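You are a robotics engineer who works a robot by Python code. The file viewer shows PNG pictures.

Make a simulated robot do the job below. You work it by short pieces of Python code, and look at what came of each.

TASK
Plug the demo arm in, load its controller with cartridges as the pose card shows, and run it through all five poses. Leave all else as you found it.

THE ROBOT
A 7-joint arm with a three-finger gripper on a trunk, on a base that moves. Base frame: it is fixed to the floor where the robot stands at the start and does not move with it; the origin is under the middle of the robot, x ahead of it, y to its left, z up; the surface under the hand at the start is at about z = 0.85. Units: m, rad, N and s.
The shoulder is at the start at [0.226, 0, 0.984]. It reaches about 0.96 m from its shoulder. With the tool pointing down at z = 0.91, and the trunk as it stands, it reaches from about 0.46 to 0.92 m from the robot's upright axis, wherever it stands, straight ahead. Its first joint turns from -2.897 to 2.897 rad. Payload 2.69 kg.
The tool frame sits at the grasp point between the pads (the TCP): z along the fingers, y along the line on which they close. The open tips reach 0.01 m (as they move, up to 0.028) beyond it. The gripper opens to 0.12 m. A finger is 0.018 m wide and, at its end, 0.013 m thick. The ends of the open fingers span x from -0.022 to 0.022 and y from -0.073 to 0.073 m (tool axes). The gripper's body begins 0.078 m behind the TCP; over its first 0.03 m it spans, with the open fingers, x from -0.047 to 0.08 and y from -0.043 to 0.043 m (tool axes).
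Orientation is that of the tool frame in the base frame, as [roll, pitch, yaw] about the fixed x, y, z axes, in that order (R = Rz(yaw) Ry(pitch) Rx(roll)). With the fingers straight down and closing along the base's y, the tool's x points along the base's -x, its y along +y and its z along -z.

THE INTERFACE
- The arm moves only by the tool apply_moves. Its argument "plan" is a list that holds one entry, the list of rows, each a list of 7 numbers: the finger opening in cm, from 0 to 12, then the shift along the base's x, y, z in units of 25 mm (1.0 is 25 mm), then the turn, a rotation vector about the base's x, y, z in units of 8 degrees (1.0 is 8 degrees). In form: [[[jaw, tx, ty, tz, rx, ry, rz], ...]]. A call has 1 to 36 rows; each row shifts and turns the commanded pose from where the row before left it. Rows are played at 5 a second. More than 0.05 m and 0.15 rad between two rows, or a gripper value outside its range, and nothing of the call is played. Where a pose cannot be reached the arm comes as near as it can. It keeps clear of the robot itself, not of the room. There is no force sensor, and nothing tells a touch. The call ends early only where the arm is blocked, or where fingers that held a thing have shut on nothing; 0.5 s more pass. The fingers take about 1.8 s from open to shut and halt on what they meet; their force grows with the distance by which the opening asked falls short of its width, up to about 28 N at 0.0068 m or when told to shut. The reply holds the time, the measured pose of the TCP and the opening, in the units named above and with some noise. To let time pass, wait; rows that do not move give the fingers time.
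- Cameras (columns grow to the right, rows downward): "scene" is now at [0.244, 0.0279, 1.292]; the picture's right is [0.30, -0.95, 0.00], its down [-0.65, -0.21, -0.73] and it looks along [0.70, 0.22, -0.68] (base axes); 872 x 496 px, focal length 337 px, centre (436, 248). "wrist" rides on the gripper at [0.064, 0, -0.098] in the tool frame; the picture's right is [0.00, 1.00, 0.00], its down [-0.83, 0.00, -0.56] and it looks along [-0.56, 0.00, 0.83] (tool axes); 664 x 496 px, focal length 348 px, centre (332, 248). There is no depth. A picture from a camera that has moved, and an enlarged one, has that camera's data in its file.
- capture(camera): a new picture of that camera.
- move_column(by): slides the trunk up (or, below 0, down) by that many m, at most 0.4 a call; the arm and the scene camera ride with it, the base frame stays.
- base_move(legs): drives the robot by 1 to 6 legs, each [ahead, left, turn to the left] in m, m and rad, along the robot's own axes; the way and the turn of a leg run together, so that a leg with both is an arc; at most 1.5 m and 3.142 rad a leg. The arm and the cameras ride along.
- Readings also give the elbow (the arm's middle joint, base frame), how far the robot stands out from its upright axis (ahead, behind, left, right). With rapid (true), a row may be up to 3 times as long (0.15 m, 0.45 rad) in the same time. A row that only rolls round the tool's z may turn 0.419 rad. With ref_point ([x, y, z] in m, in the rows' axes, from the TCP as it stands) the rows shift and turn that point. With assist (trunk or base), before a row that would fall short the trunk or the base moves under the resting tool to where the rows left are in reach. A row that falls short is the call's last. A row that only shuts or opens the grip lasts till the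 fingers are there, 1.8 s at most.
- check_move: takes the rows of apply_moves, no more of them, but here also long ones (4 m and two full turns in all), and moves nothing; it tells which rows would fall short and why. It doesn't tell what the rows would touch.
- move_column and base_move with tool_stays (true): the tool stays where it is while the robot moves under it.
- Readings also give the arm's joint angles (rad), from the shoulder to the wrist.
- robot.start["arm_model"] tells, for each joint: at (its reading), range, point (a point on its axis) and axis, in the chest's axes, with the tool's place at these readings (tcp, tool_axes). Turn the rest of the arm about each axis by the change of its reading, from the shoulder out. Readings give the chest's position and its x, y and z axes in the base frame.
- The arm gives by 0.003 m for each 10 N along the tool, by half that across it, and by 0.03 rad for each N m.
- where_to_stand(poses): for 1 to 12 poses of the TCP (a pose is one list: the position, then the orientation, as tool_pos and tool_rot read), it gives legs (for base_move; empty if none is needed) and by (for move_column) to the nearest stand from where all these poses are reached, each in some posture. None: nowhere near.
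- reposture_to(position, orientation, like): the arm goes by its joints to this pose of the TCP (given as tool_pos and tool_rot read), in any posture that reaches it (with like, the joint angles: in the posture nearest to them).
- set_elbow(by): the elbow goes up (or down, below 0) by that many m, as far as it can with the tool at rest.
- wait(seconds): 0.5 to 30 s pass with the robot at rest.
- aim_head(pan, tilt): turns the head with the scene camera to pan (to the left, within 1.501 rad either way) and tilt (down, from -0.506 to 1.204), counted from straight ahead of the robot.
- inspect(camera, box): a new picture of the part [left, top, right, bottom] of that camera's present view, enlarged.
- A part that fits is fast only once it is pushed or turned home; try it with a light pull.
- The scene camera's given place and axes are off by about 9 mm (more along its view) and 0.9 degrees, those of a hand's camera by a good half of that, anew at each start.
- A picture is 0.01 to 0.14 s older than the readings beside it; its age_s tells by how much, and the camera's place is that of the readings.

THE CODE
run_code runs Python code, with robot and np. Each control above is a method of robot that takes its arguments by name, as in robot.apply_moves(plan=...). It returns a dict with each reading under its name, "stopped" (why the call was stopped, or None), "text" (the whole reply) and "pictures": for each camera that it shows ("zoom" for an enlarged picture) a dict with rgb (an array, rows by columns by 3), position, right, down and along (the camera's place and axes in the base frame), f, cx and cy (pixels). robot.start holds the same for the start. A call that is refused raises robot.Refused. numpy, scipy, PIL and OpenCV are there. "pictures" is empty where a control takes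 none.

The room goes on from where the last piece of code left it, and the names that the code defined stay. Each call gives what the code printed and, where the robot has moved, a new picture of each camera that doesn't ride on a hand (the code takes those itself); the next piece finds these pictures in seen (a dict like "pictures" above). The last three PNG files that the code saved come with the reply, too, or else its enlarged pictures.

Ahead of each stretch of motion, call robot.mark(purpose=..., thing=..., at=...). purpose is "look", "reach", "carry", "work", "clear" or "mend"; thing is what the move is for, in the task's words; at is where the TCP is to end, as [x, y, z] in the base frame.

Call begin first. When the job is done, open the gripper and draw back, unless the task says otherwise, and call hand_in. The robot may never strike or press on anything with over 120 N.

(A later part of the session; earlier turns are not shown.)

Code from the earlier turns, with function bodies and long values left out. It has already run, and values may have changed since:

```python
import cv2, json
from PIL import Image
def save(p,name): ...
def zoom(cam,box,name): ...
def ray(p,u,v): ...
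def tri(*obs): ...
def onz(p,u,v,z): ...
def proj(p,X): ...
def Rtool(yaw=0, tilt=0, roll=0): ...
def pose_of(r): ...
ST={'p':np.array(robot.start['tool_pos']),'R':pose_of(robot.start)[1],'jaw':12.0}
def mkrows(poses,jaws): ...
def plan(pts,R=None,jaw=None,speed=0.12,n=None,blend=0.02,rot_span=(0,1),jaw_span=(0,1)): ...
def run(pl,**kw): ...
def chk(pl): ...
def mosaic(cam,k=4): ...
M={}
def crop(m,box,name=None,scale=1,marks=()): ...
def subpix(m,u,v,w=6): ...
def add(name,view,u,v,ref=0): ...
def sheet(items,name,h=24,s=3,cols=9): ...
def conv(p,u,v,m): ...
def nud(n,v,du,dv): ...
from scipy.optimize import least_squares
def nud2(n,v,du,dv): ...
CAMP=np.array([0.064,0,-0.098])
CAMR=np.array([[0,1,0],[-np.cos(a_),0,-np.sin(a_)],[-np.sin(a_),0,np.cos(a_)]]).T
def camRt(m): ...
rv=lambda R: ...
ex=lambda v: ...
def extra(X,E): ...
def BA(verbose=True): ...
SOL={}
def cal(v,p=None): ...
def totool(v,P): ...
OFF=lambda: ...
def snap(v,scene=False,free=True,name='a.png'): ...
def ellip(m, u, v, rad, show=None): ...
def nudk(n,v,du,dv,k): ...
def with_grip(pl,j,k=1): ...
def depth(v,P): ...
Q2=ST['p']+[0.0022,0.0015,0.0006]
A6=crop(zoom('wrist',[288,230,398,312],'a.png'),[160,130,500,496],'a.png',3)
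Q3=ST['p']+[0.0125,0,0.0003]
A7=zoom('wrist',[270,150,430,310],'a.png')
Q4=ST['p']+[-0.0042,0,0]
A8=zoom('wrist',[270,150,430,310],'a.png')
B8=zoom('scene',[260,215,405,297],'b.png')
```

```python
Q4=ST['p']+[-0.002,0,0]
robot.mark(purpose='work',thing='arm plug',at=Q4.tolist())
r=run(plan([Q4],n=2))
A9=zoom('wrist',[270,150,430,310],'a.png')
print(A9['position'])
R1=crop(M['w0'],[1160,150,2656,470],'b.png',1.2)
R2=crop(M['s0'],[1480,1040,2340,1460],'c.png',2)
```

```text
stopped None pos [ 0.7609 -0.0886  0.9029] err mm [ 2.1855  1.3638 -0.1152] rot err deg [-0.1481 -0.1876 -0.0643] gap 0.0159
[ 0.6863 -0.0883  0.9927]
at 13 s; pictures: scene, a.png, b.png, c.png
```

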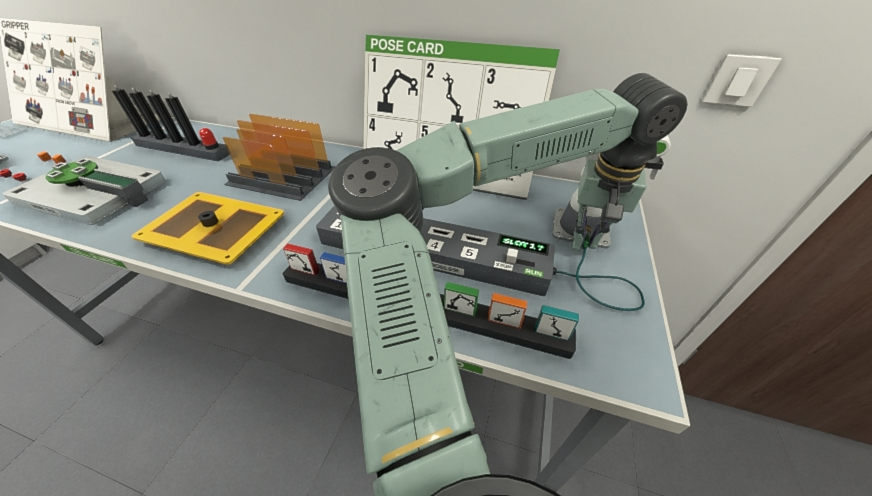

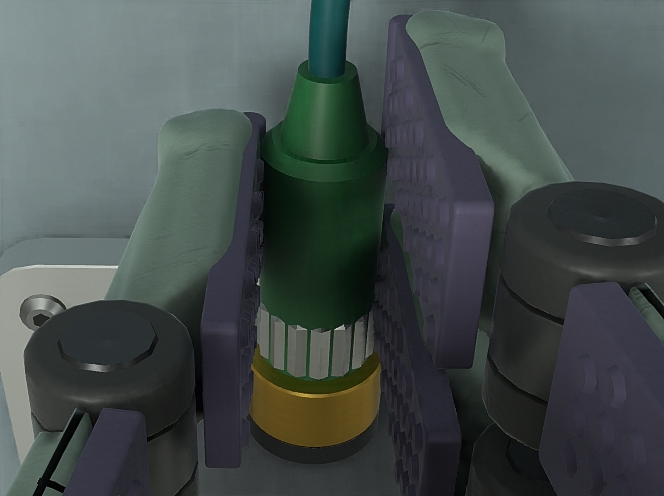

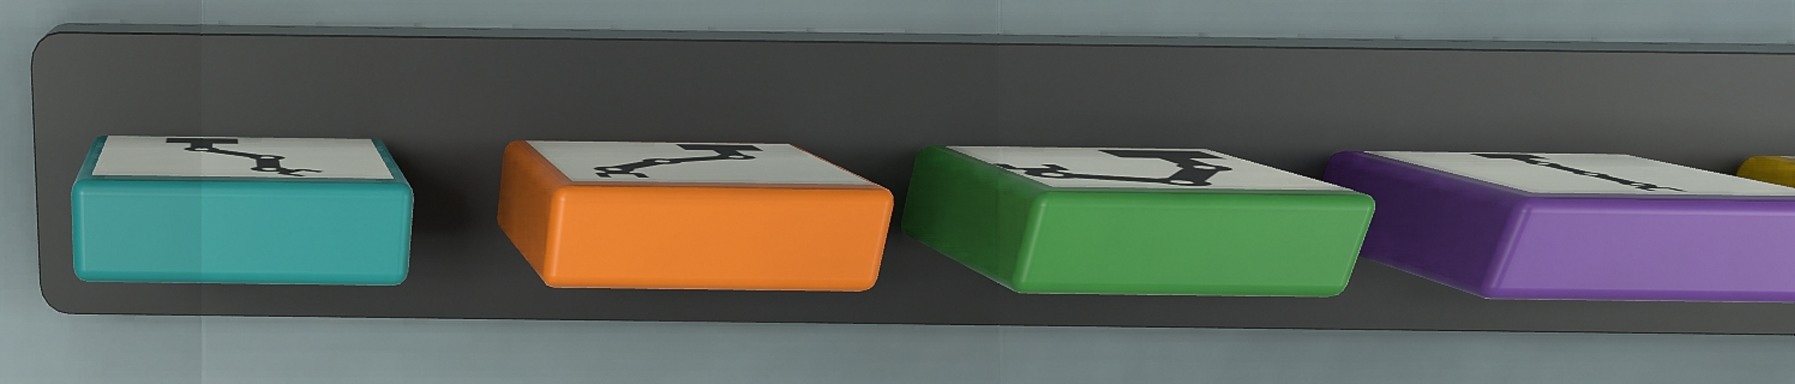

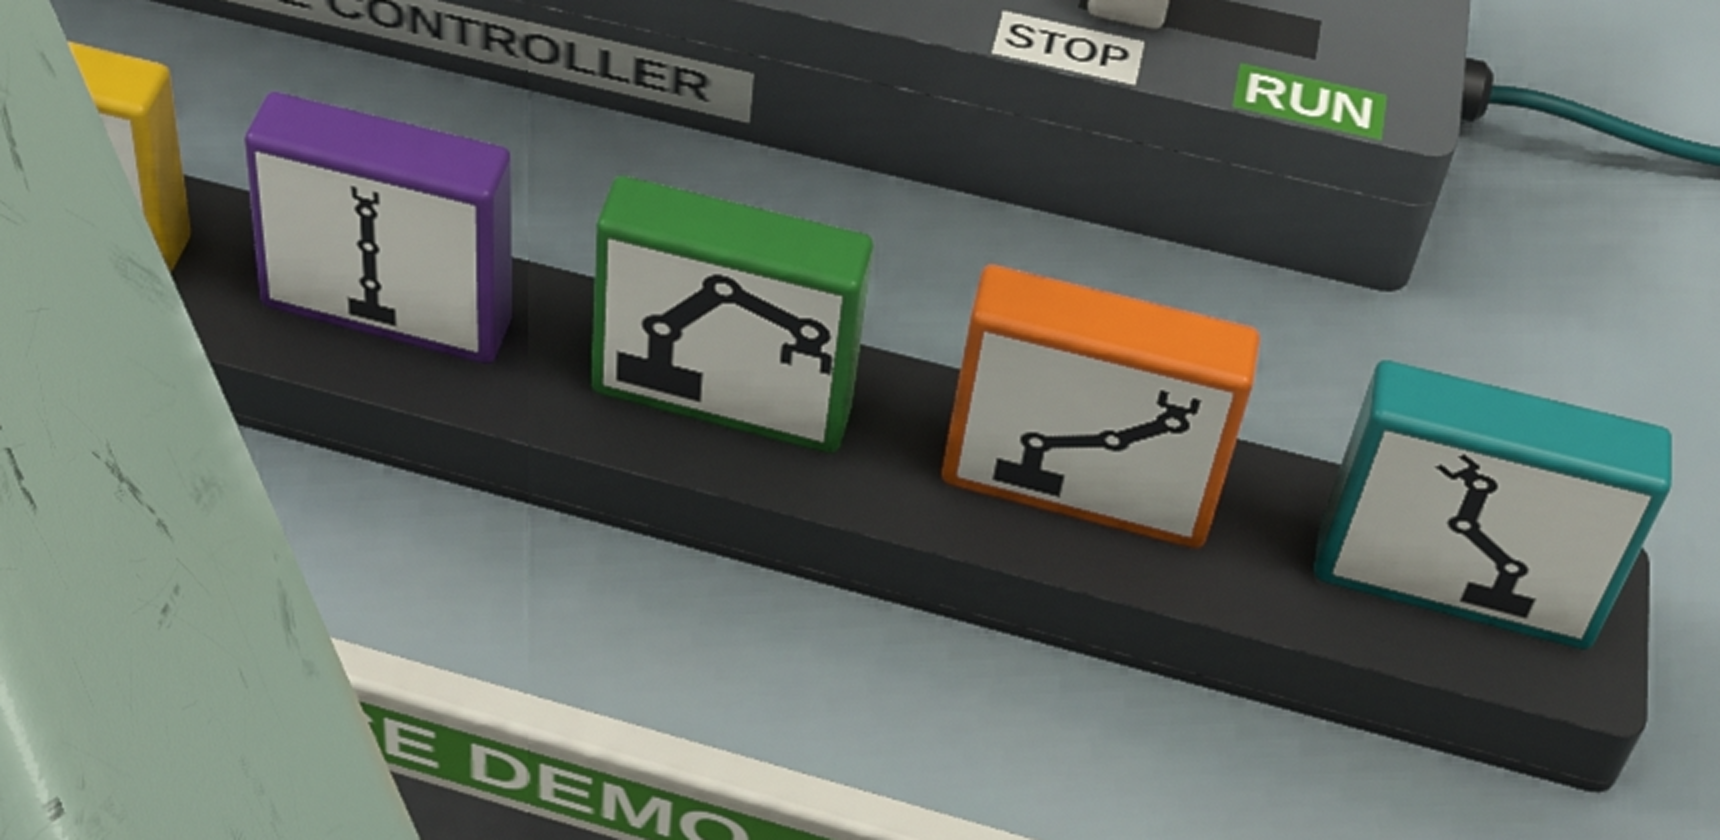

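```python
cw=dict(teal=[(92,176),(393,180),(108,136),(371,139)],orange=[(570,181),(873,185),(527,141),(790,144)],green=[(1051,187),(1354,190),(947,146),(1210,150)],purple=[(1531,193),None,(1365,151),(1629,154)])
cs=dict(teal=[(1652,495),(1385,431),(1581,639),(1333,574)],orange=[(1234,393),(984,332),(1191,538),(957,476)],green=[(843,297),(608,239),(824,443),(603,385)],purple=[(476,207),(255,152),(478,353),(271,298)])
for c in cw:
    for i in range(4):
        if cw[c][i]:
            add(f'k{c}{i}','w0',*conv(R1,*cw[c][i],M['w0']));add(f'k{c}{i}','s0',*conv(R2,*cs[c][i],M['s0']))
BA();X=SOL['X']
for n in X:
    if n[0]=='k' or n[0]=='b':print(n,X[n])
def onx(p,u,v,x): o,d=ray(p,u,v);return o+d*(x-o[0])/d[0]
def ony(p,u,v,y): o,d=ray(p,u,v);return o+d*(y-o[1])/d[1]
xf=np.mean([X[n][0] for n in X if n[0]=='k'])
print('red',[onx(cal('s0',B8),*p,xf) for p in((284,246),(146,210),(325,357),(193,321))])
print('blue',[onx(cal('s0',B8),*p,xf) for p in((514,302),(368,265),(405,378))])
for z in (0.918,0.92,0.922): print(z,[onz(cal('w0',R1),*p,z) for p in((73,230),(411,235),(240,283))],[onz(cal('s0',R2),*p,z) for p in((1525,392),)])
```

```text
rms 0.39535890274565505 [('runb', 's0', array([-0.2, -1.8])), ('runc', 's0', array([-1.7, -0.4])), ('rund', 's0', array([-0.6,  1.7])), ('stopd', 's0', array([-0.3,  2.3])), ('sock', 's0', array([-0.4,  1.9]))]
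wrist [ 1.9565 -5.68   -0.9262] [-0.4081 -0.0374 -0.6578] sd [0.7432 0.2628 2.5658] [0.1137 0.1032 0.1138]
scene [-10.3957  -0.7111 -13.1639] [-0.222  -0.0704 -0.2329]
cmd off [ 0.5488  0.793  -0.2308] [0.0323 0.0741 0.119 ] E [0.8928 0.8586 0.0129]
b5a [0.6835 0.0852 0.8928]
b5b [0.6835 0.1308 0.8928]
b5d [0.703  0.0852 0.8928]
b5c [0.7031 0.1307 0.8928]
b4a [0.6834 0.1492 0.8928]
b4b [0.6834 0.1947 0.8928]
b4c [0.7031 0.1947 0.8928]
b4d [0.7029 0.1493 0.8928]
b3a [0.6832 0.2131 0.8928]
b3b [0.6834 0.2588 0.8928]
b3c [0.703  0.2587 0.8928]
b3d [0.703  0.213  0.8928]
b2a [0.6832 0.2771 0.8928]
b2b [0.6834 0.3226 0.8928]
b2c [0.703  0.3226 0.8928]
b2d [0.7028 0.277  0.8928]
b1a [0.6831 0.3409 0.8928]
b1d [0.7028 0.3409 0.8928]
kteal0 [ 0.5425 -0.066   0.918 ]
kteal1 [ 0.5426 -0.022   0.9173]
kteal2 [ 0.5424 -0.066   0.8733]
kteal3 [ 0.5423 -0.022   0.8737]
korange0 [0.5424 0.0037 0.9176]
korange1 [0.5424 0.0479 0.9173]
korange2 [0.5423 0.0041 0.8736]
korange3 [0.5422 0.0481 0.874 ]
kgreen0 [0.5423 0.0738 0.9176]
kgreen1 [0.5421 0.1179 0.9175]
kgreen2 [0.5421 0.0742 0.874 ]
kgreen3 [0.5421 0.1183 0.8739]
kpurple0 [0.5422 0.1437 0.9175]
kpurple2 [0.5419 0.144  0.8742]
kpurple3 [0.5418 0.1877 0.8746]
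red [array([0.5422, 0.3541, 0.9173]), array([0.5422, 0.3977, 0.9181]), array([0.5422, 0.3537, 0.873 ]), array([0.5422, 0.3975, 0.8738])]
blue [array([0.5422, 0.2841, 0.9177]), array([0.5422, 0.3279, 0.918 ]), array([0.5422, 0.3278, 0.8729])]
0.918 [array([ 0.5498, -0.0689,  0.918 ]), array([ 0.5498, -0.0189,  0.918 ]), array([ 0.5567, -0.0441,  0.918 ])] [array([ 0.558 , -0.0445,  0.918 ])]
0.92 [array([ 0.5494, -0.0688,  0.92  ]), array([ 0.5495, -0.0191,  0.92  ]), array([ 0.5564, -0.0441,  0.92  ])] [array([ 0.5563, -0.044 ,  0.92  ])]
0.922 [array([ 0.5491, -0.0686,  0.922 ]), array([ 0.5491, -0.0194,  0.922 ]), array([ 0.556 , -0.0441,  0.922 ])] [array([ 0.5546, -0.0436,  0.922 ])]
at 13 s; pictures: none, as the robot has not moved
```

```python
Rc=Rtool(89.95,0)
CY=dict(teal=-0.044,orange=0.026,green=0.096,purple=0.166,yellow=0.236,blue=0.306,red=0.376);CX=0.5493
SY={5:0.108,4:0.172,3:0.2359,2:0.2998,1:0.3637};SX=0.6932
off=np.array([0.0005,0.0009,0.0])
H=np.array([CX,CY['green'],0.965])-off
p0=ST['p'].copy();sv=dict(ST)
ST['p']=p0+[0.0015,0,0];ST['jaw']=3.8
pl=plan([p0+[-0.012,0,0.06],[0.68,-0.04,0.99],H+[0.004,-0.004,0.025],H],Rc,3.8,n=18,blend=0.04,rot_span=(0.15,0.92))
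ST.update(sv)
chk(pl)
robot.mark(purpose='clear',thing='arm plug',at=(p0+[-0.012,0,0.06]).tolist())
r=run(([(p0+[0.0015,0,0],ST['R'])]*2,[3.8,3.8]))
robot.mark(purpose='reach',thing='green cartridge (pose 1)',at=H.tolist())
r=run(pl);print(r['text'])
snap('w6',scene=True)
```

```text
every row is in reach
stopped None pos [ 0.7608 -0.0893  0.9015] err mm [ 0.5855  0.6638 -1.5152] rot err deg [-0.1483 -0.3022 -0.0645] gap 0.0374
Traceback (most recent call last):
  File "code30", line 14, in <module>
    r=run(pl);print(r['text'])
  File "code7", line 36, in run
    r=robot.apply_moves(plan=[mkrows(poses,jaws)],**kw)
Refused: row 8 steps farther than a row can; nothing moved
at 13 s; pictures: scene
```

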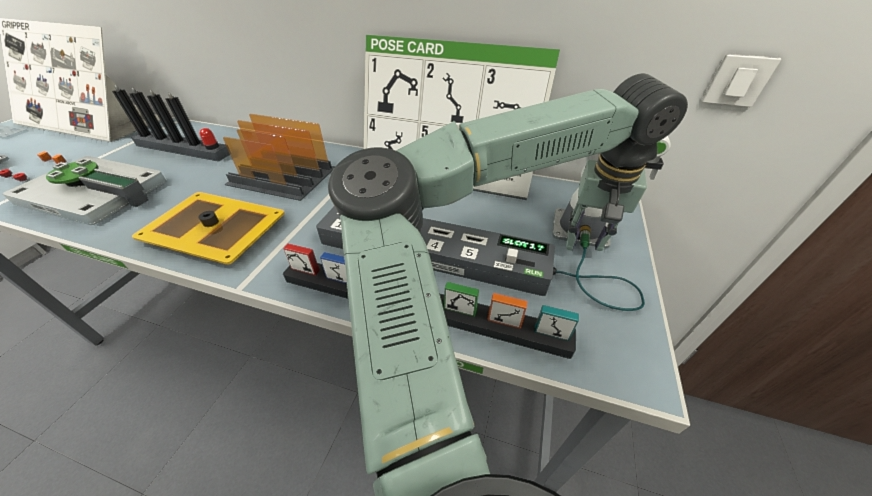

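```python
pl=plan([p0+[-0.012,0,0.06],[0.68,-0.04,0.99],H+[0.004,-0.004,0.025],H],Rc,3.8,n=21,blend=0.04,rot_span=(0.15,0.92))
print(np.abs(np.array(mkrows(*pl))[:,4:]).max()*np.radians(8))
r=run(pl);print(r['text'])
snap('w6',scene=True)
```

```text
0.13342958447990827
stopped None pos [0.5485 0.0955 0.9659] err mm [-0.3  0.4  0.9] rot err deg [ 0.0573 -0.034   0.0956] gap 0.0374
clock: 17.8
tool_pos: [0.5485, 0.0955, 0.9659]
tool_rot: [-3.141, 0.001, -1.57]
finger_gap: 0.0374
joint angles: [-1.487, 1.911, 1.091, 2.162, 1.016, 1.747, 0.761]
elbow: [0.2839, 0.3295, 1.1204]
joints allow a turn about the tool's z of: [2.269, -0.175]
trunk travel left (down, up): [-0.561, 0.053]
robot x, y, heading: [0.0008, -0.0, 0.0]
stands out: [0.6, 0.306, 0.406, 0.306]
chest position: [0.1258, -0.0, 0.9839]
chest axes: [[1.0, 0.0, -0.0001], [0.0, 1.0, 0.0], [0.0001, 0.0, 1.0]]
head pan, tilt: [0.307, 0.747]
at 18 s; pictures: scene, a.png
```

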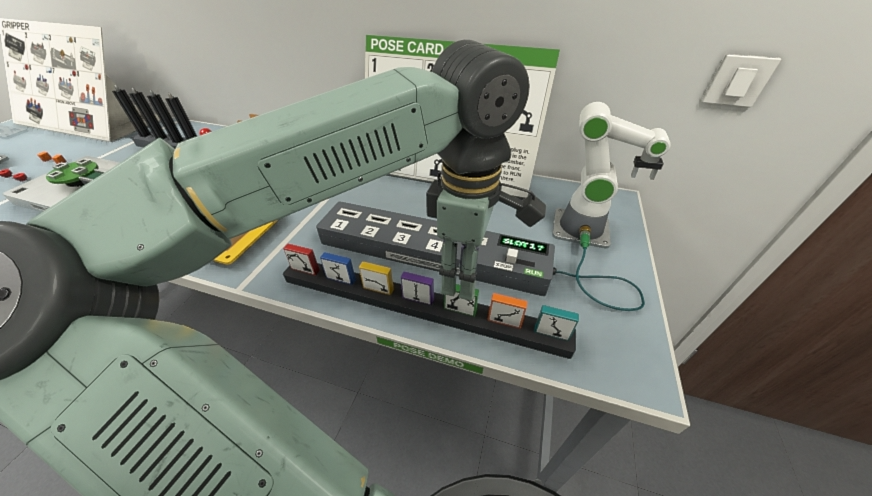

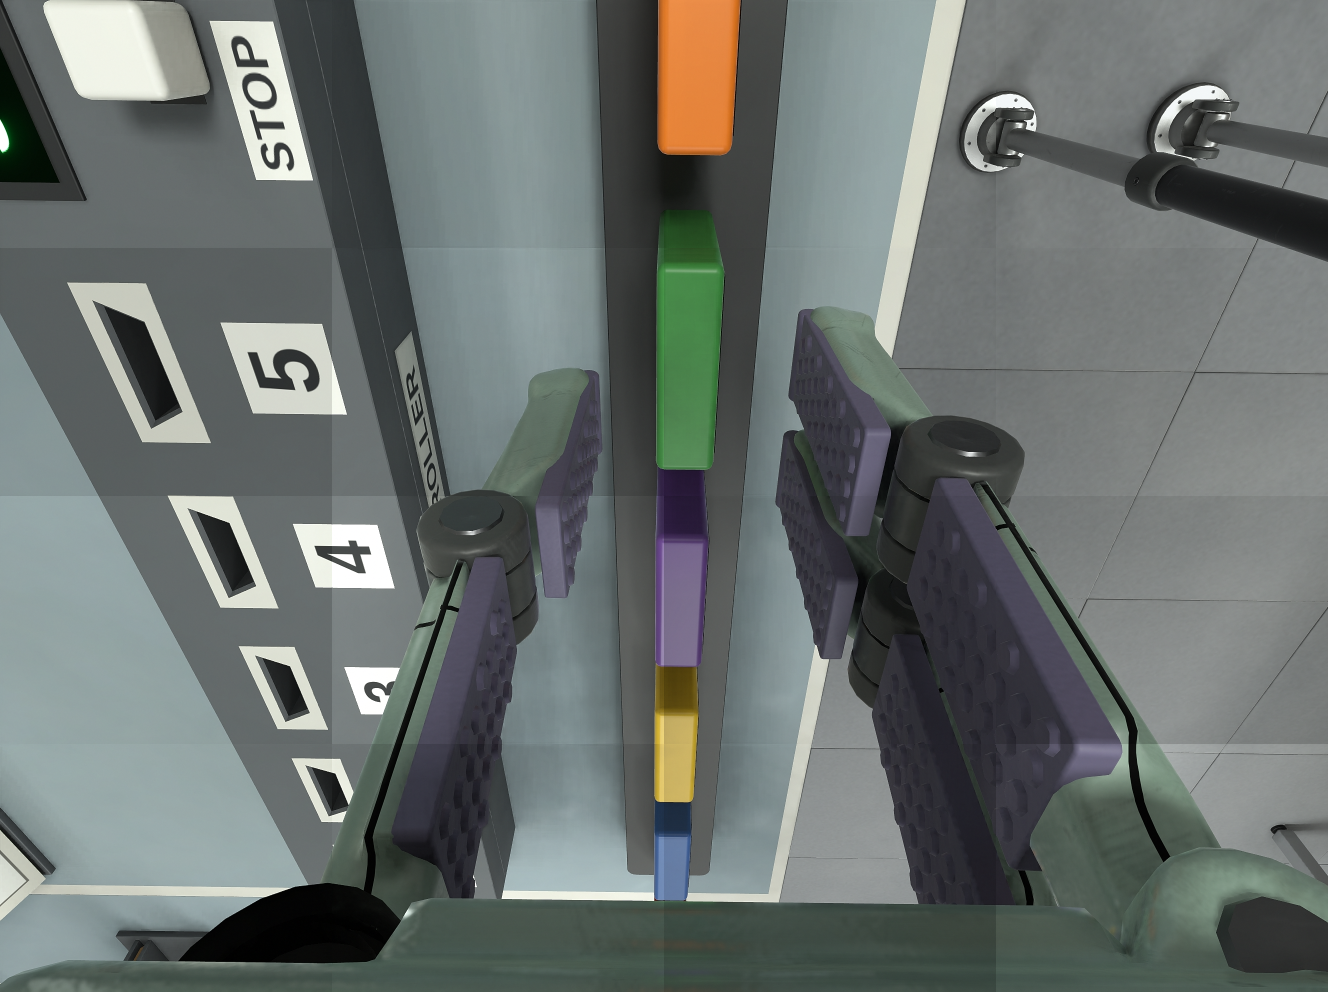

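```python
Y=zoom('scene',[280,195,450,310],'b.png')
M['s6']['same']='s0'
def guesscam(v):
    p,R=camRt(M[v]);Rt=R@CAMR.T;tp=p-Rt@CAMP;cp,cR=SOL['mount']
    q=dict(M[v]);R=Rt@cR;q.update(position=tp+Rt@cp,right=R[:,0],down=R[:,1],along=R[:,2]);return q
for n,pts in dict(stop=[(274,21),(313,181),(256,180),(210,21)],l5=[(322,324),(347,415),(253,413),(220,322)],b5=[(146,283),(211,443),(142,442),(67,282)],l4=[(377,524),(395,589),(316,588),(292,523)],b4=[(233,497),(278,609),(220,607),(168,495)],b3=[(294,647),(328,730),(277,729),(238,646)],l3=[None,None,(361,714),(345,667)],b2=[(339,759),None,(321,821),(291,758)]).items():
    for c,p in zip('abcd',pts):
        if p:
            uv=np.array(p)*2.;s=subpix(M['w6'],*uv,6);add(n+c,'w6',*(s if np.linalg.norm(s-uv)<3 else uv))
BA();X=SOL['X']
for k in '5432': print(k,np.mean([X['b'+k+c] for c in 'abcd'],axis=0))
t=SOL['T']['w6'];print('tool',t[0],t[0]-ST['p'],np.degrees(rv(t[1]@ST['R'].T)))
ZC=SOL['x'][18]
print([X[f'kgreen{i}'] for i in range(4)],X['T1tn'])
SL=crop(M['w6'],[110,540,450,910],'a.png',3)
GR=crop(M['w6'],[1240,380,1520,980],'c.png',2)
```

```text
rms 0.3926941557750413 [('runb', 's0', array([-0.2, -1.8])), ('runc', 's0', array([-1.7, -0.3])), ('rund', 's0', array([-0.6,  1.7])), ('stopd', 's0', array([-0.4,  2.4])), ('sock', 's0', array([-0.4,  2. ]))]
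wrist [ 1.8353 -5.6844 -0.9853] [-0.411  -0.0427 -0.6736] sd [0.3494 0.2066 2.4195] [0.0731 0.0817 0.0833]
scene [-10.3413  -0.7037 -13.2312] [-0.2209 -0.0723 -0.2636]
cmd off [ 0.3     0.8399 -0.0232] [0.0356 0.0493 0.1415] E [0.893  0.8587 0.0129]
5 [0.6932 0.1079 0.8929]
4 [0.6931 0.1719 0.8929]
3 [0.6931 0.2358 0.8929]
2 [0.693  0.2997 0.893 ]
tool [0.5486 0.0961 0.9654] [-0.0002  0.001   0.0004] [ 0.0495 -0.01    0.1802]
[array([0.5423, 0.0737, 0.9176]), array([0.5421, 0.1178, 0.9176]), array([0.5421, 0.0741, 0.8741]), array([0.5421, 0.1182, 0.874 ])] [ 0.0091 -0.018   0.0278]
at 18 s; pictures: b.png, a.png, c.png
```

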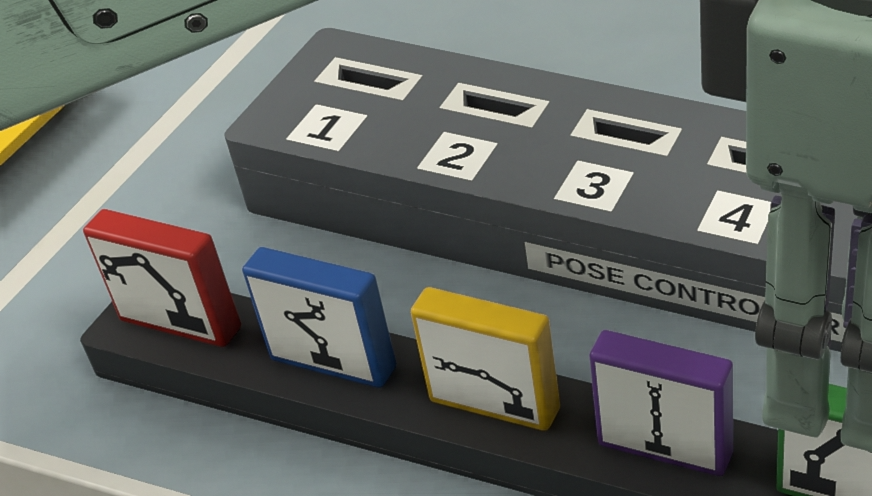

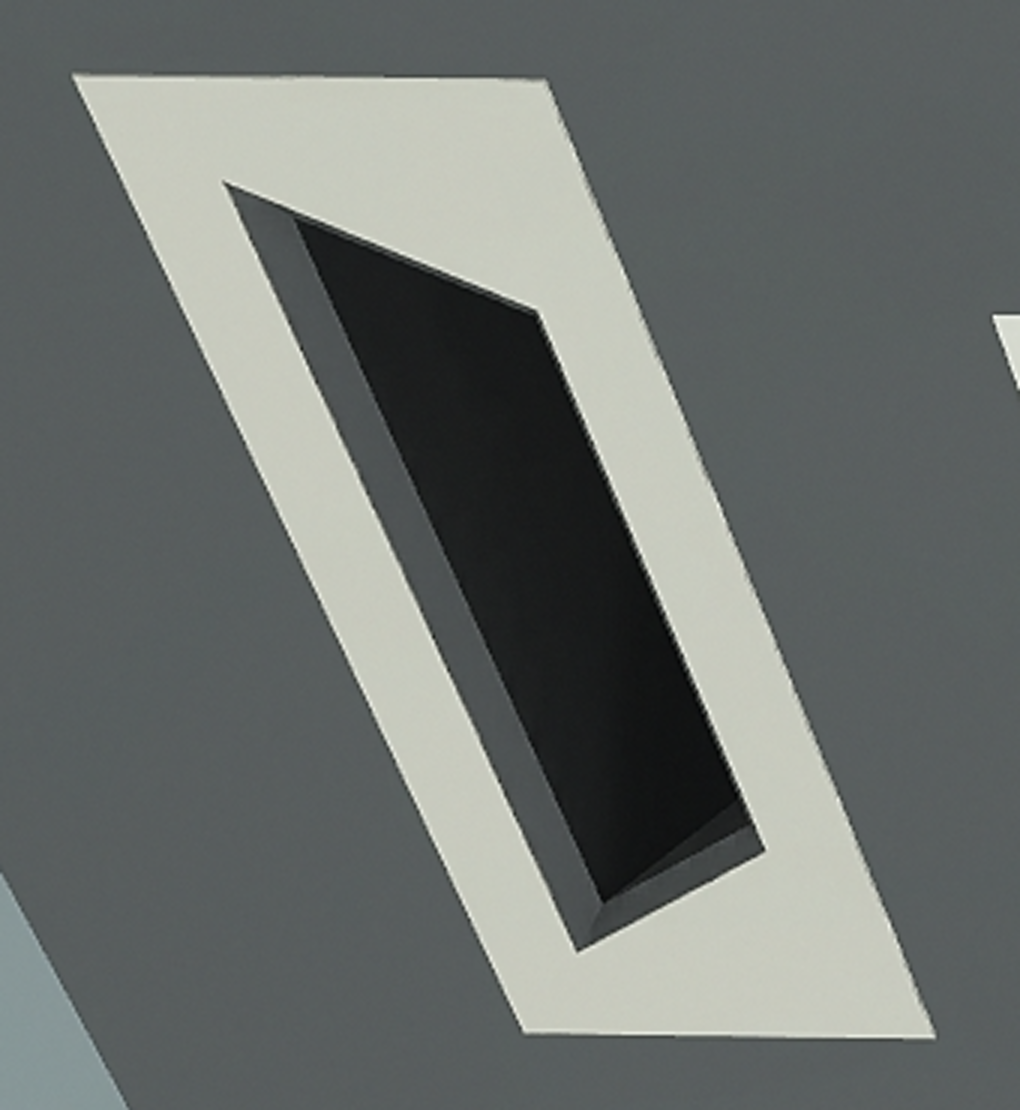

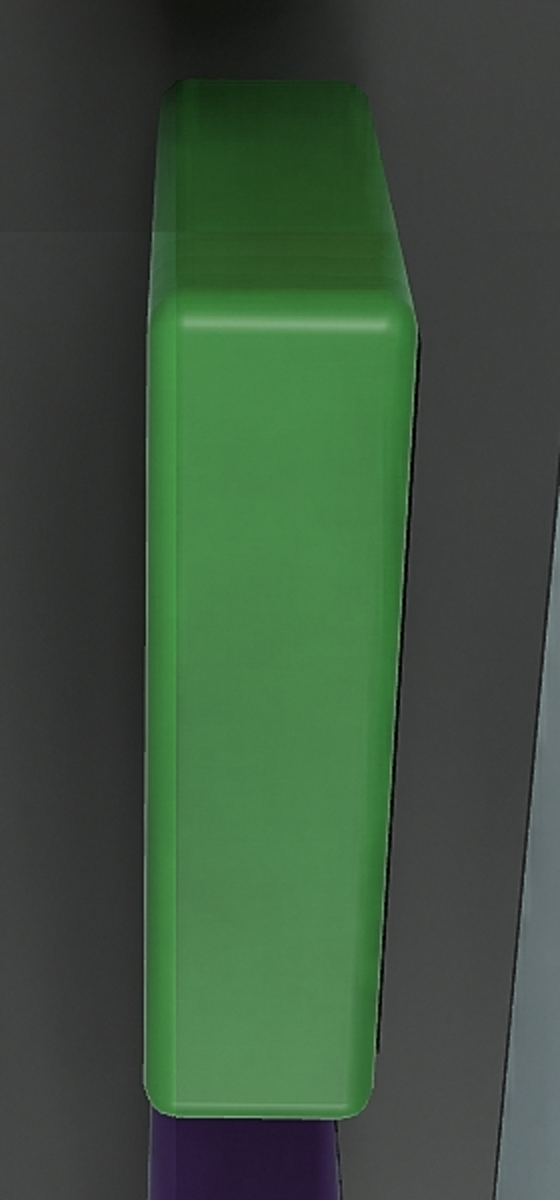

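```python
c6=cal('w6',SL)
print([onz(c6,*p,ZC) for p in((222,180),(538,311),(766,851),(578,953))], onz(c6,604,903,ZC-0.001))
g6=cal('w6',GR)
print([onz(g6,*p,0.9187) for p in((146,340),(417,340),(144,1070),(375,1070))],onz(g6,260,1119,0.9201),onz(g6,265,80,0.8722))
for c,p in zip('abcd',[(402,100),(314,81),(336,57),(423,75)]):
    add('b1'+c,'s0',*conv(Y,*subpix(Y,*p,4),M['s0']))
for c,p in zip('abcd',[(338,151),(286,140),(319,105),(368,115)]):
    add('l1'+c,'s0',*conv(Y,*subpix(Y,*p,4),M['s0']))
BA();X=SOL['X'];print(np.mean([X['b1'+c] for c in 'abcd'],axis=0))
```

```text
[array([0.6988, 0.0896, 0.893 ]), array([0.6878, 0.0951, 0.893 ]), array([0.6878, 0.1208, 0.893 ]), array([0.6986, 0.1263, 0.893 ])] [0.6972 0.1242 0.892 ]
[array([0.5565, 0.0737, 0.9187]), array([0.5424, 0.0735, 0.9187]), array([0.5564, 0.1179, 0.9187]), array([0.5423, 0.1177, 0.9187])] [0.5493 0.1205 0.9201] [0.5495 0.0706 0.8722]
rms 0.38707056010157753 [('runb', 's0', array([-0.2, -1.8])), ('runc', 's0', array([-1.7, -0.3])), ('rund', 's0', array([-0.6,  1.7])), ('stopd', 's0', array([-0.4,  2.4])), ('sock', 's0', array([-0.4,  2. ]))]
wrist [ 1.8353 -5.6844 -0.9853] [-0.411  -0.0427 -0.6736] sd [0.3494 0.2066 2.4195] [0.0731 0.0817 0.0833]
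scene [-10.3413  -0.7037 -13.2312] [-0.2209 -0.0723 -0.2636]
cmd off [ 0.3     0.8399 -0.0232] [0.0356 0.0493 0.1415] E [0.893  0.8587 0.0129]
[0.6928 0.3636 0.893 ]
at 18 s; pictures: none, as the robot has not moved
```

```python
ZG=0.9183
G=np.array([ST['p'][0]+0.0006,ST['p'][1]-0.0003,ZG])
robot.mark(purpose='reach',thing='green cartridge (pose 1)',at=G.tolist())
r=run(with_grip(plan([G],jaw=2.6,n=5),0.0))
snap('w7',free=False)
Z=zoom('scene',[390,245,535,327],'b.png')
```

```text
stopped None pos [0.5511 0.094  0.9189] err mm [ 1.7 -0.8  0.6] rot err deg [ 0.0573 -0.034   0.0956] gap 0.0138
at 20 s; pictures: scene, a.png, b.png
```

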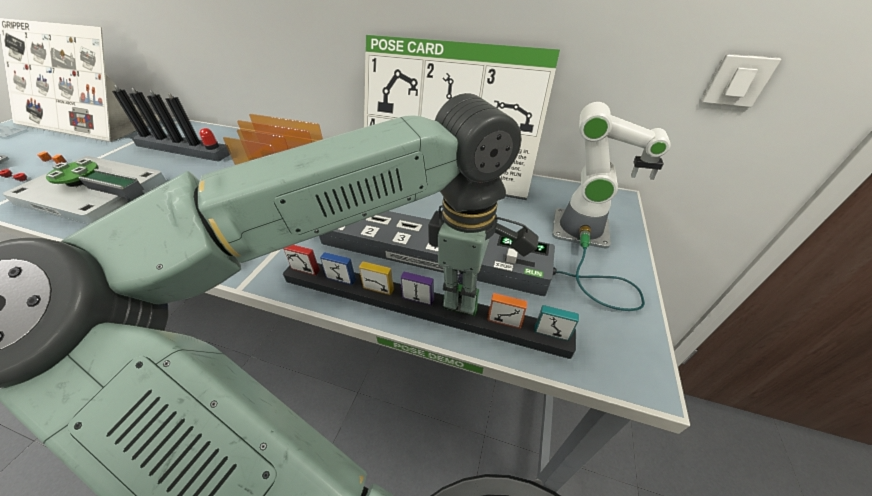

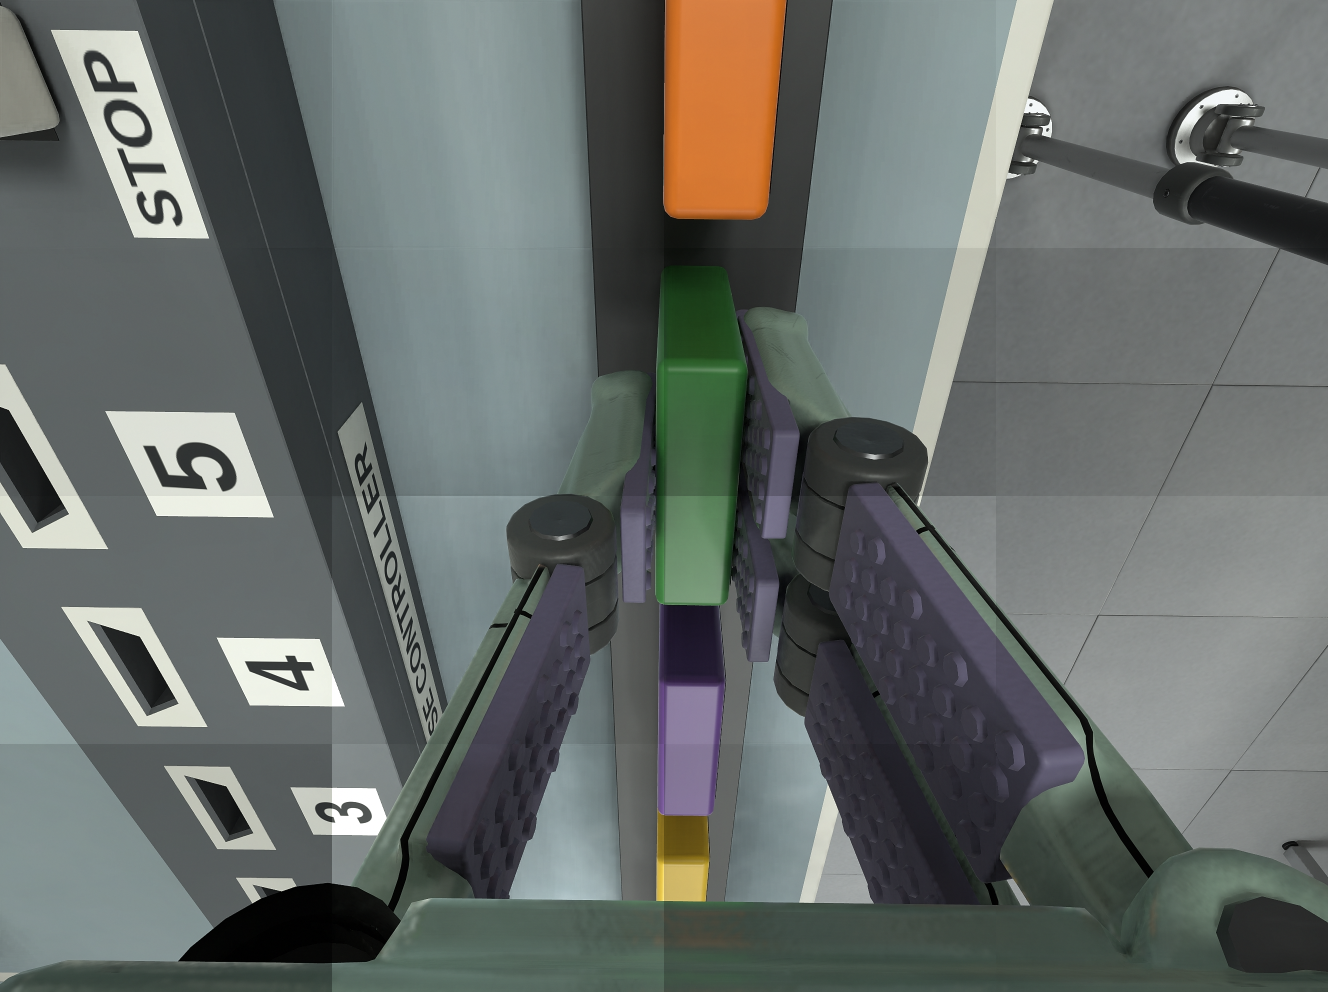

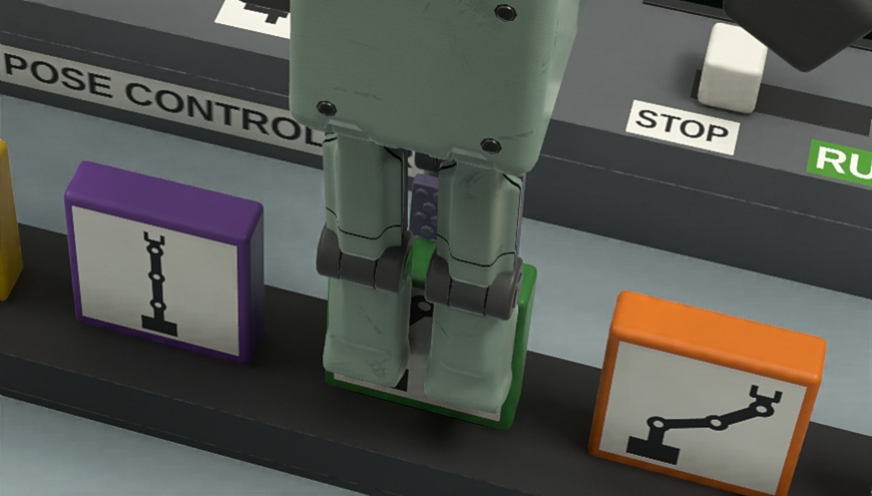

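```python
MAP={}
for k in range(1,6):
    yc=0.1079+(5-k)*0.06394;xc=0.6932-(5-k)*0.00008
    SY[k]=yc
    for c,(sx,sy) in zip('abcd',[(-1,-1),(-1,1),(1,1),(1,-1)]):
        MAP[f'b{k}{c}']=np.array([xc,yc,ZC])+np.mean([X[f'b{j}{c}']-np.mean([X[f'b{j}{e}'] for e in 'abcd'],axis=0) for j in '543'],axis=0)
        MAP[f'l{k}{c}']=np.array([xc,yc,ZC])+np.mean([X[f'l{j}{c}']-np.mean([X[f'b{j}{e}'] for e in 'abcd'],axis=0) for j in '54'],axis=0)
for c in 'abcd': MAP['stop'+c]=X['stop'+c]
SLOT={k:np.mean([MAP[f'b{k}{c}'] for c in 'abcd'],axis=0) for k in range(1,6)}
def camfrom(m,tp,tR):
    cp,cR=SOL['mount'];R=tR@cR;q=dict(m);q.update(position=tp+tR@cp,right=R[:,0],down=R[:,1],along=R[:,2]);return q
def locate(v):
    m=M[v];p,R=camRt(m);Rt=R@CAMR.T;tp=p-Rt@CAMP;rp,rR=pose_of(m['read'])
    tp=(tp+rp)/2;Rt=ex(rv(rR@Rt.T)/2)@Rt
    g=cv2.cvtColor(m['rgb'],cv2.COLOR_RGB2GRAY).astype(np.float32);q=camfrom(m,tp,Rt);ob=[]
    for n,P in MAP.items():
        if (P-q['position'])@q['along']<0.03: continue
        uv=proj(q,P)
        if not(20<uv[0]<2636 and 20<uv[1]<1790): continue
        c=np.array([[uv-0.5]],np.float32)
        cv2.cornerSubPix(g,c,(16,16),(-1,-1),(3,50,0.001));cv2.cornerSubPix(g,c,(6,6),(-1,-1),(3,50,0.001));s=c[0,0]+0.5
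        cen=np.mean([MAP[n[:-1]+e] for e in 'abcd'],axis=0);sg=np.sign(cen-P)*0.0015
        val=[cv2.getRectSubPix(g,(3,3),tuple(map(float,s+proj(q,P+[a*sg[0],b*sg[1],0])-uv))).mean() for a,b in((1,1),(-1,1),(1,-1),(-1,-1))]
        if val[0]>1.4*max(val[1:]) and np.ptp(val[1:])<25 and np.linalg.norm(s-uv)>0.01: ob.append((n,P,s))
    def res(x):
        q=camfrom(m,tp+x[:3],ex(x[3:])@Rt)
        return np.r_[np.ravel([proj(q,P)-s for n,P,s in ob])/0.8,x[:3]/0.0005,x[3:]/0.0012]
    for it in range(2):
        s=least_squares(res,np.zeros(6),x_scale=0.001,loss='cauchy' if it==0 else 'linear',f_scale=2)
        e=np.linalg.norm(res(s.x)[:-6].reshape(-1,2),axis=1)*0.8
        if it==0: ob=[o for o,ee in zip(ob,e) if ee<2.5]
    T=(tp+s.x[:3],ex(s.x[3:])@Rt);m['T']=T
    print(v,len(ob),'pts, rms px %.2f'%np.sqrt(np.mean(e**2)),'tool',T[0],'-cmd',(T[0]-m['cmd'][0])*1e3,np.degrees(rv(T[1]@m['cmd'][1].T)))
    return T
T=locate('w7')
ZB=0.8708
held=T[1].T@(np.array([0.5494,0.0957,ZB])-T[0]);print('bottom centre in tool',held)
def carry(k,held,name,zup=1.0):
    Rt=ex(np.radians([0.04,0.0,0.15]))@Rc
    A=SLOT[k]+[0,0,0.026]-Rt@held-np.array([0.0003,0.0008,0.0003])
    robot.mark(purpose='carry',thing=name,at=(A-[0,0,0.026]).tolist())
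    p=ST['p']
    L=np.linalg.norm((A-p)[:2])+2*zup-p[2]-A[2]
    pl=plan([[p[0],p[1],zup],[A[0],A[1],zup],A],n=int(8+L/0.03),blend=0.032)
    t=robot.check_move(plan=[mkrows(*pl)])['text'];print(t)
    assert 'every row is in reach' in t
    return run(pl)
r=carry(1,held,'green cartridge (pose 1)');print(r['text'])
snap('w8');T=locate('w8');print('slot - bottom',SLOT[1]-(T[0]+T[1]@held))
Z=zoom('scene',[280,160,425,242],'b.png')
```

```text
w7 24 pts, rms px 0.30 tool [0.55   0.0949 0.9187] -cmd [0.5905 0.1199 0.3509] [ 0.0412 -0.0093  0.1993]
bottom centre in tool [-0.0007  0.0006  0.0479]
every row is in reach
stopped None pos [0.6933 0.3628 0.9679] err mm [0.1225 0.7196 1.3949] rot err deg [ 0.0573 -0.034   0.0956] gap 0.0138
clock: 24.6
tool_pos: [0.6933, 0.3628, 0.9679]
tool_rot: [-3.141, 0.001, -1.57]
finger_gap: 0.0138
joint angles: [-1.3, 1.878, 1.388, 1.211, 1.339, 1.843, 1.599]
elbow: [0.3515, 0.3189, 1.0972]
joints allow a turn about the tool's z of: [1.396, -3.142]
trunk travel left (down, up): [-0.561, 0.053]
robot x, y, heading: [0.0008, -0.0, 0.0]
stands out: [0.736, 0.306, 0.414, 0.306]
chest position: [0.1258, -0.0, 0.9835]
chest axes: [[1.0, 0.0, 0.0], [0.0, 1.0, 0.0], [0.0, 0.0, 1.0]]
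head pan, tilt: [0.307, 0.747]
w8 9 pts, rms px 0.71 tool [0.6932 0.3632 0.9675] -cmd [0.0348 1.1659 1.0062] [ 0.0371 -0.0139  0.1808]
slot - bottom [ 0.0003 -0.0004 -0.0267]
at 25 s; pictures: scene, a.png, b.png
```

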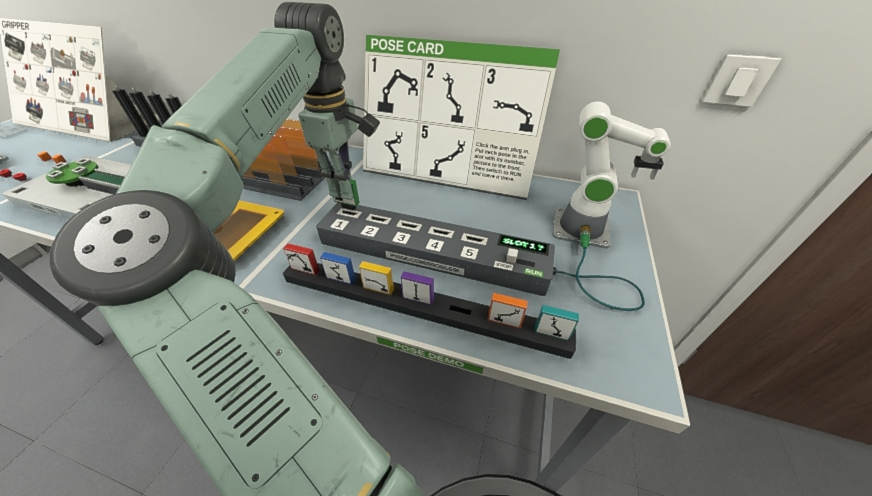

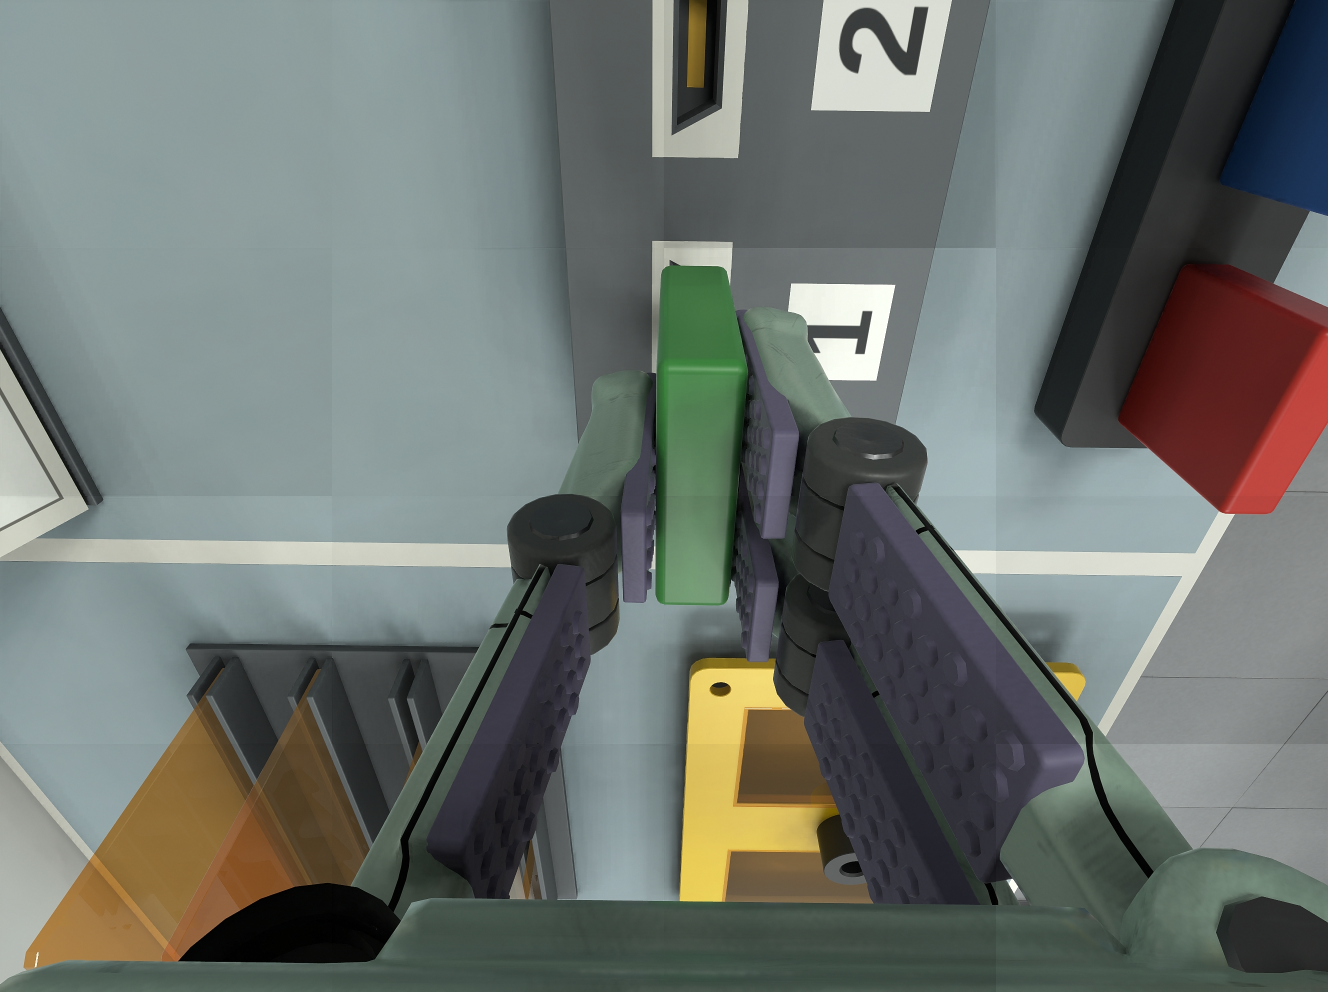

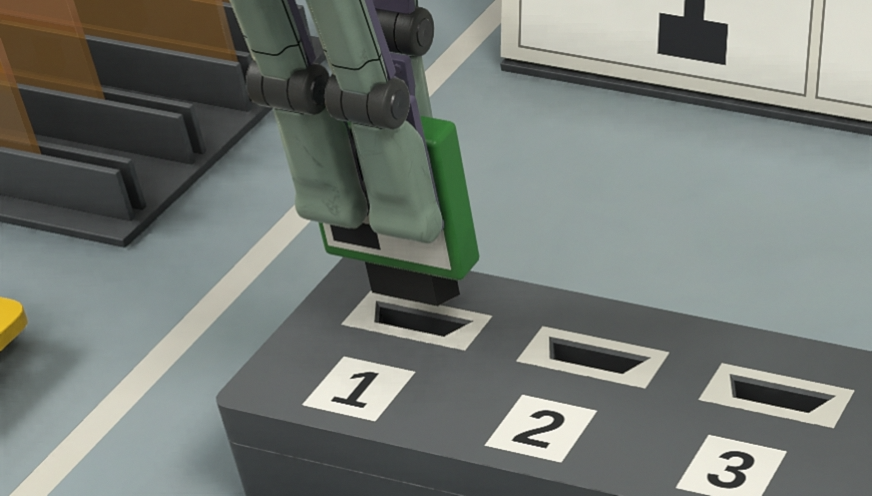

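```python
print('tongue front bottom',[onx(cal('s0',Z),*p,0.6932-0.004) for p in((371,291),(439,306))])
def inhand(v,col):
    m=M[v];q=camfrom(m,np.zeros(3),np.eye(3))
    im=crop(m,[1280,490,1520,1240],None,2)
    return im,camfrom(im,np.zeros(3),np.eye(3))
def outline(im,q,held):
    # rounded box silhouette
    pts=[];r=0.002
    S=np.array([[np.cos(a)*np.cos(b),np.sin(a)*np.cos(b),np.sin(b)] for a in np.linspace(0,2*np.pi,24) for b in np.linspace(-1.57,1.57,13)])*r
    for sx in(-1,1):
        for sy in(-1,1):
            for z in(-r,-0.05+r):
                pts+=[proj(q,held+[sx*(0.025-r),sy*(0.007-r),z]+s) for s in S]
    h=cv2.convexHull(((np.array(pts)-0.5)*16).astype(np.int32));o=im['rgb'].copy();cv2.polylines(o,[h],True,(255,0,0),1,cv2.LINE_AA,4);return o
im,q=inhand('w8','green')
Image.fromarray(np.hstack([outline(im,q,held),outline(im,q,held*[1,0,1])])).save('a.png')
CF=zoom('scene',[310,25,620,201],'b.png')
```

```text
tongue front bottom [array([0.6892, 0.3762, 0.905 ]), array([0.6892, 0.3514, 0.9046])]
at 25 s; pictures: a.png, b.png
```

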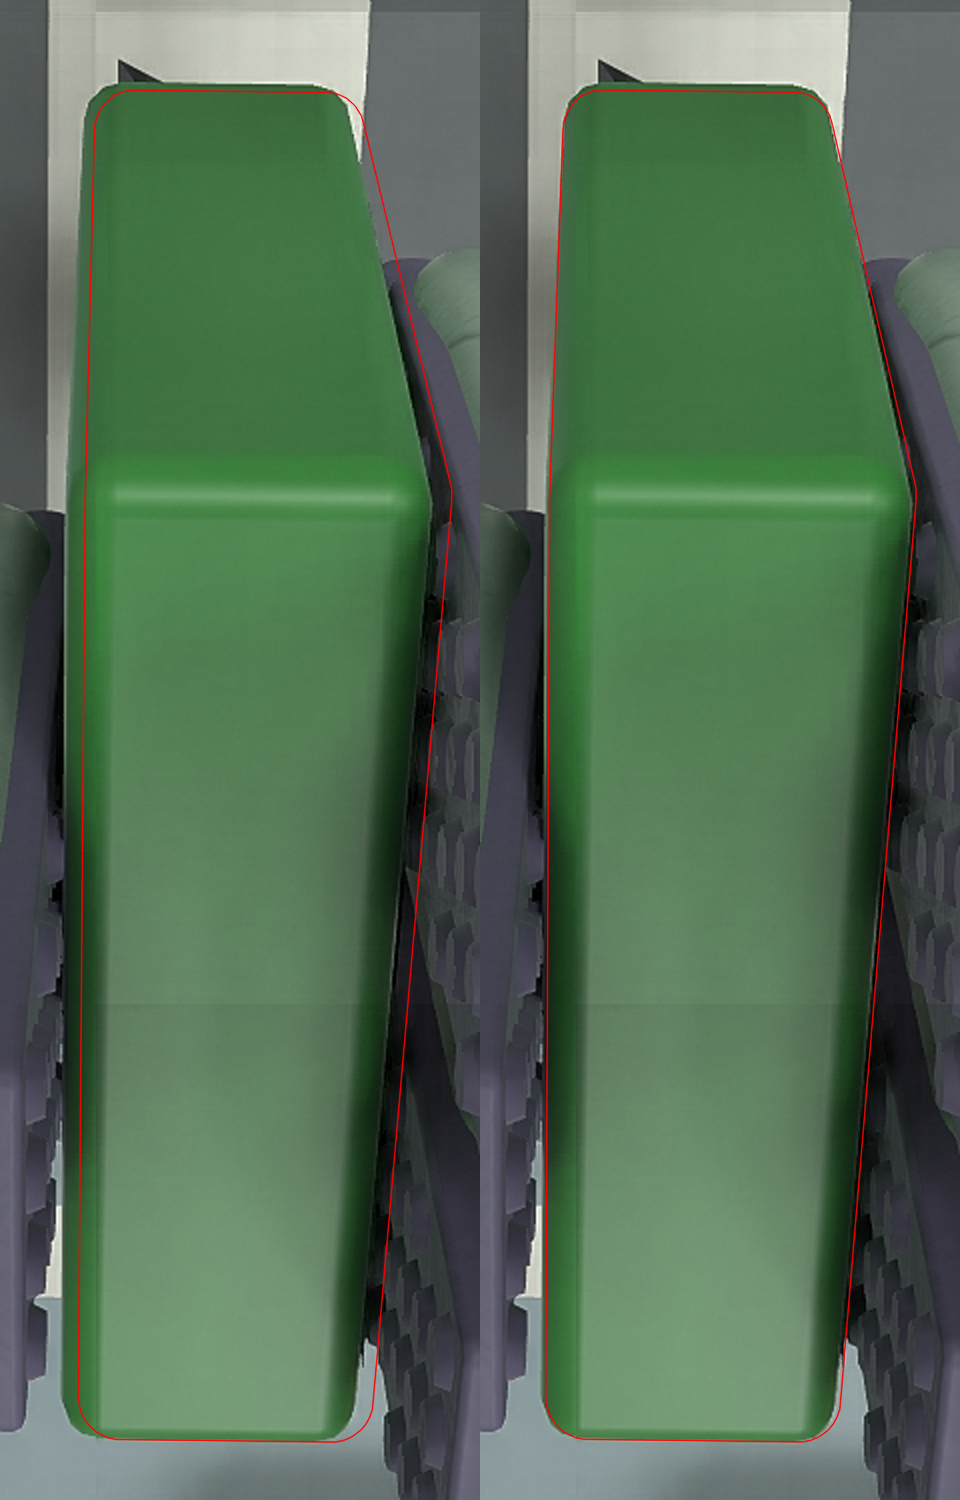

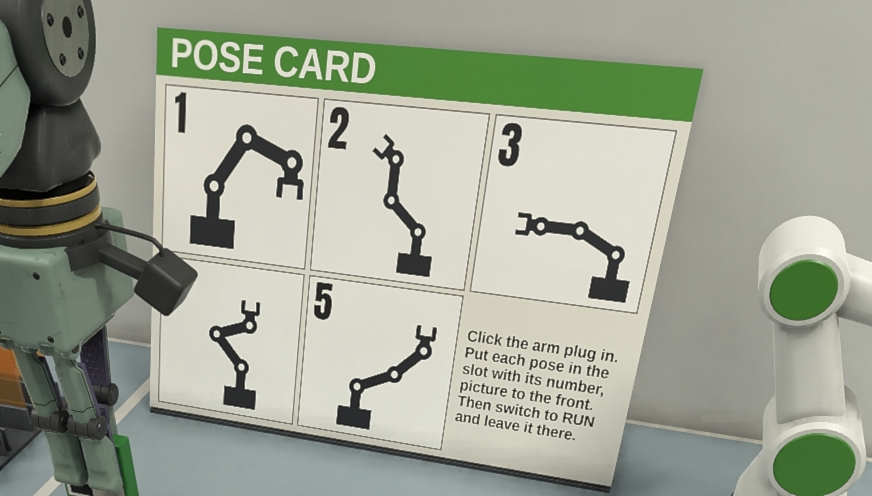

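```python
held=np.array([-0.0005,-0.0001,0.0479])
Q=ST['p']+[-0.0005,0.0001,-0.0135]
r=run(plan([Q],n=4))
snap('w9');T=locate('w9');print('slot - bottom',SLOT[1]-(T[0]+T[1]@held))
im,q=inhand('w9','green');Image.fromarray(outline(im,q,held)[::2,::2]).save('a.png')
Z=zoom('scene',[280,160,425,242],'b.png')
```

```text
stopped None pos [0.6943 0.3633 0.9541] err mm [1.6225 1.1196 1.0949] rot err deg [0.0573 0.0913 0.0957] gap 0.0138
w9 9 pts, rms px 0.53 tool [0.6934 0.363  0.9549] -cmd [0.7333 0.8396 1.9152] [0.0152 0.0958 0.1894]
slot - bottom [-0.0005  0.0001 -0.0141]
at 26 s; pictures: scene, a.png, b.png
```

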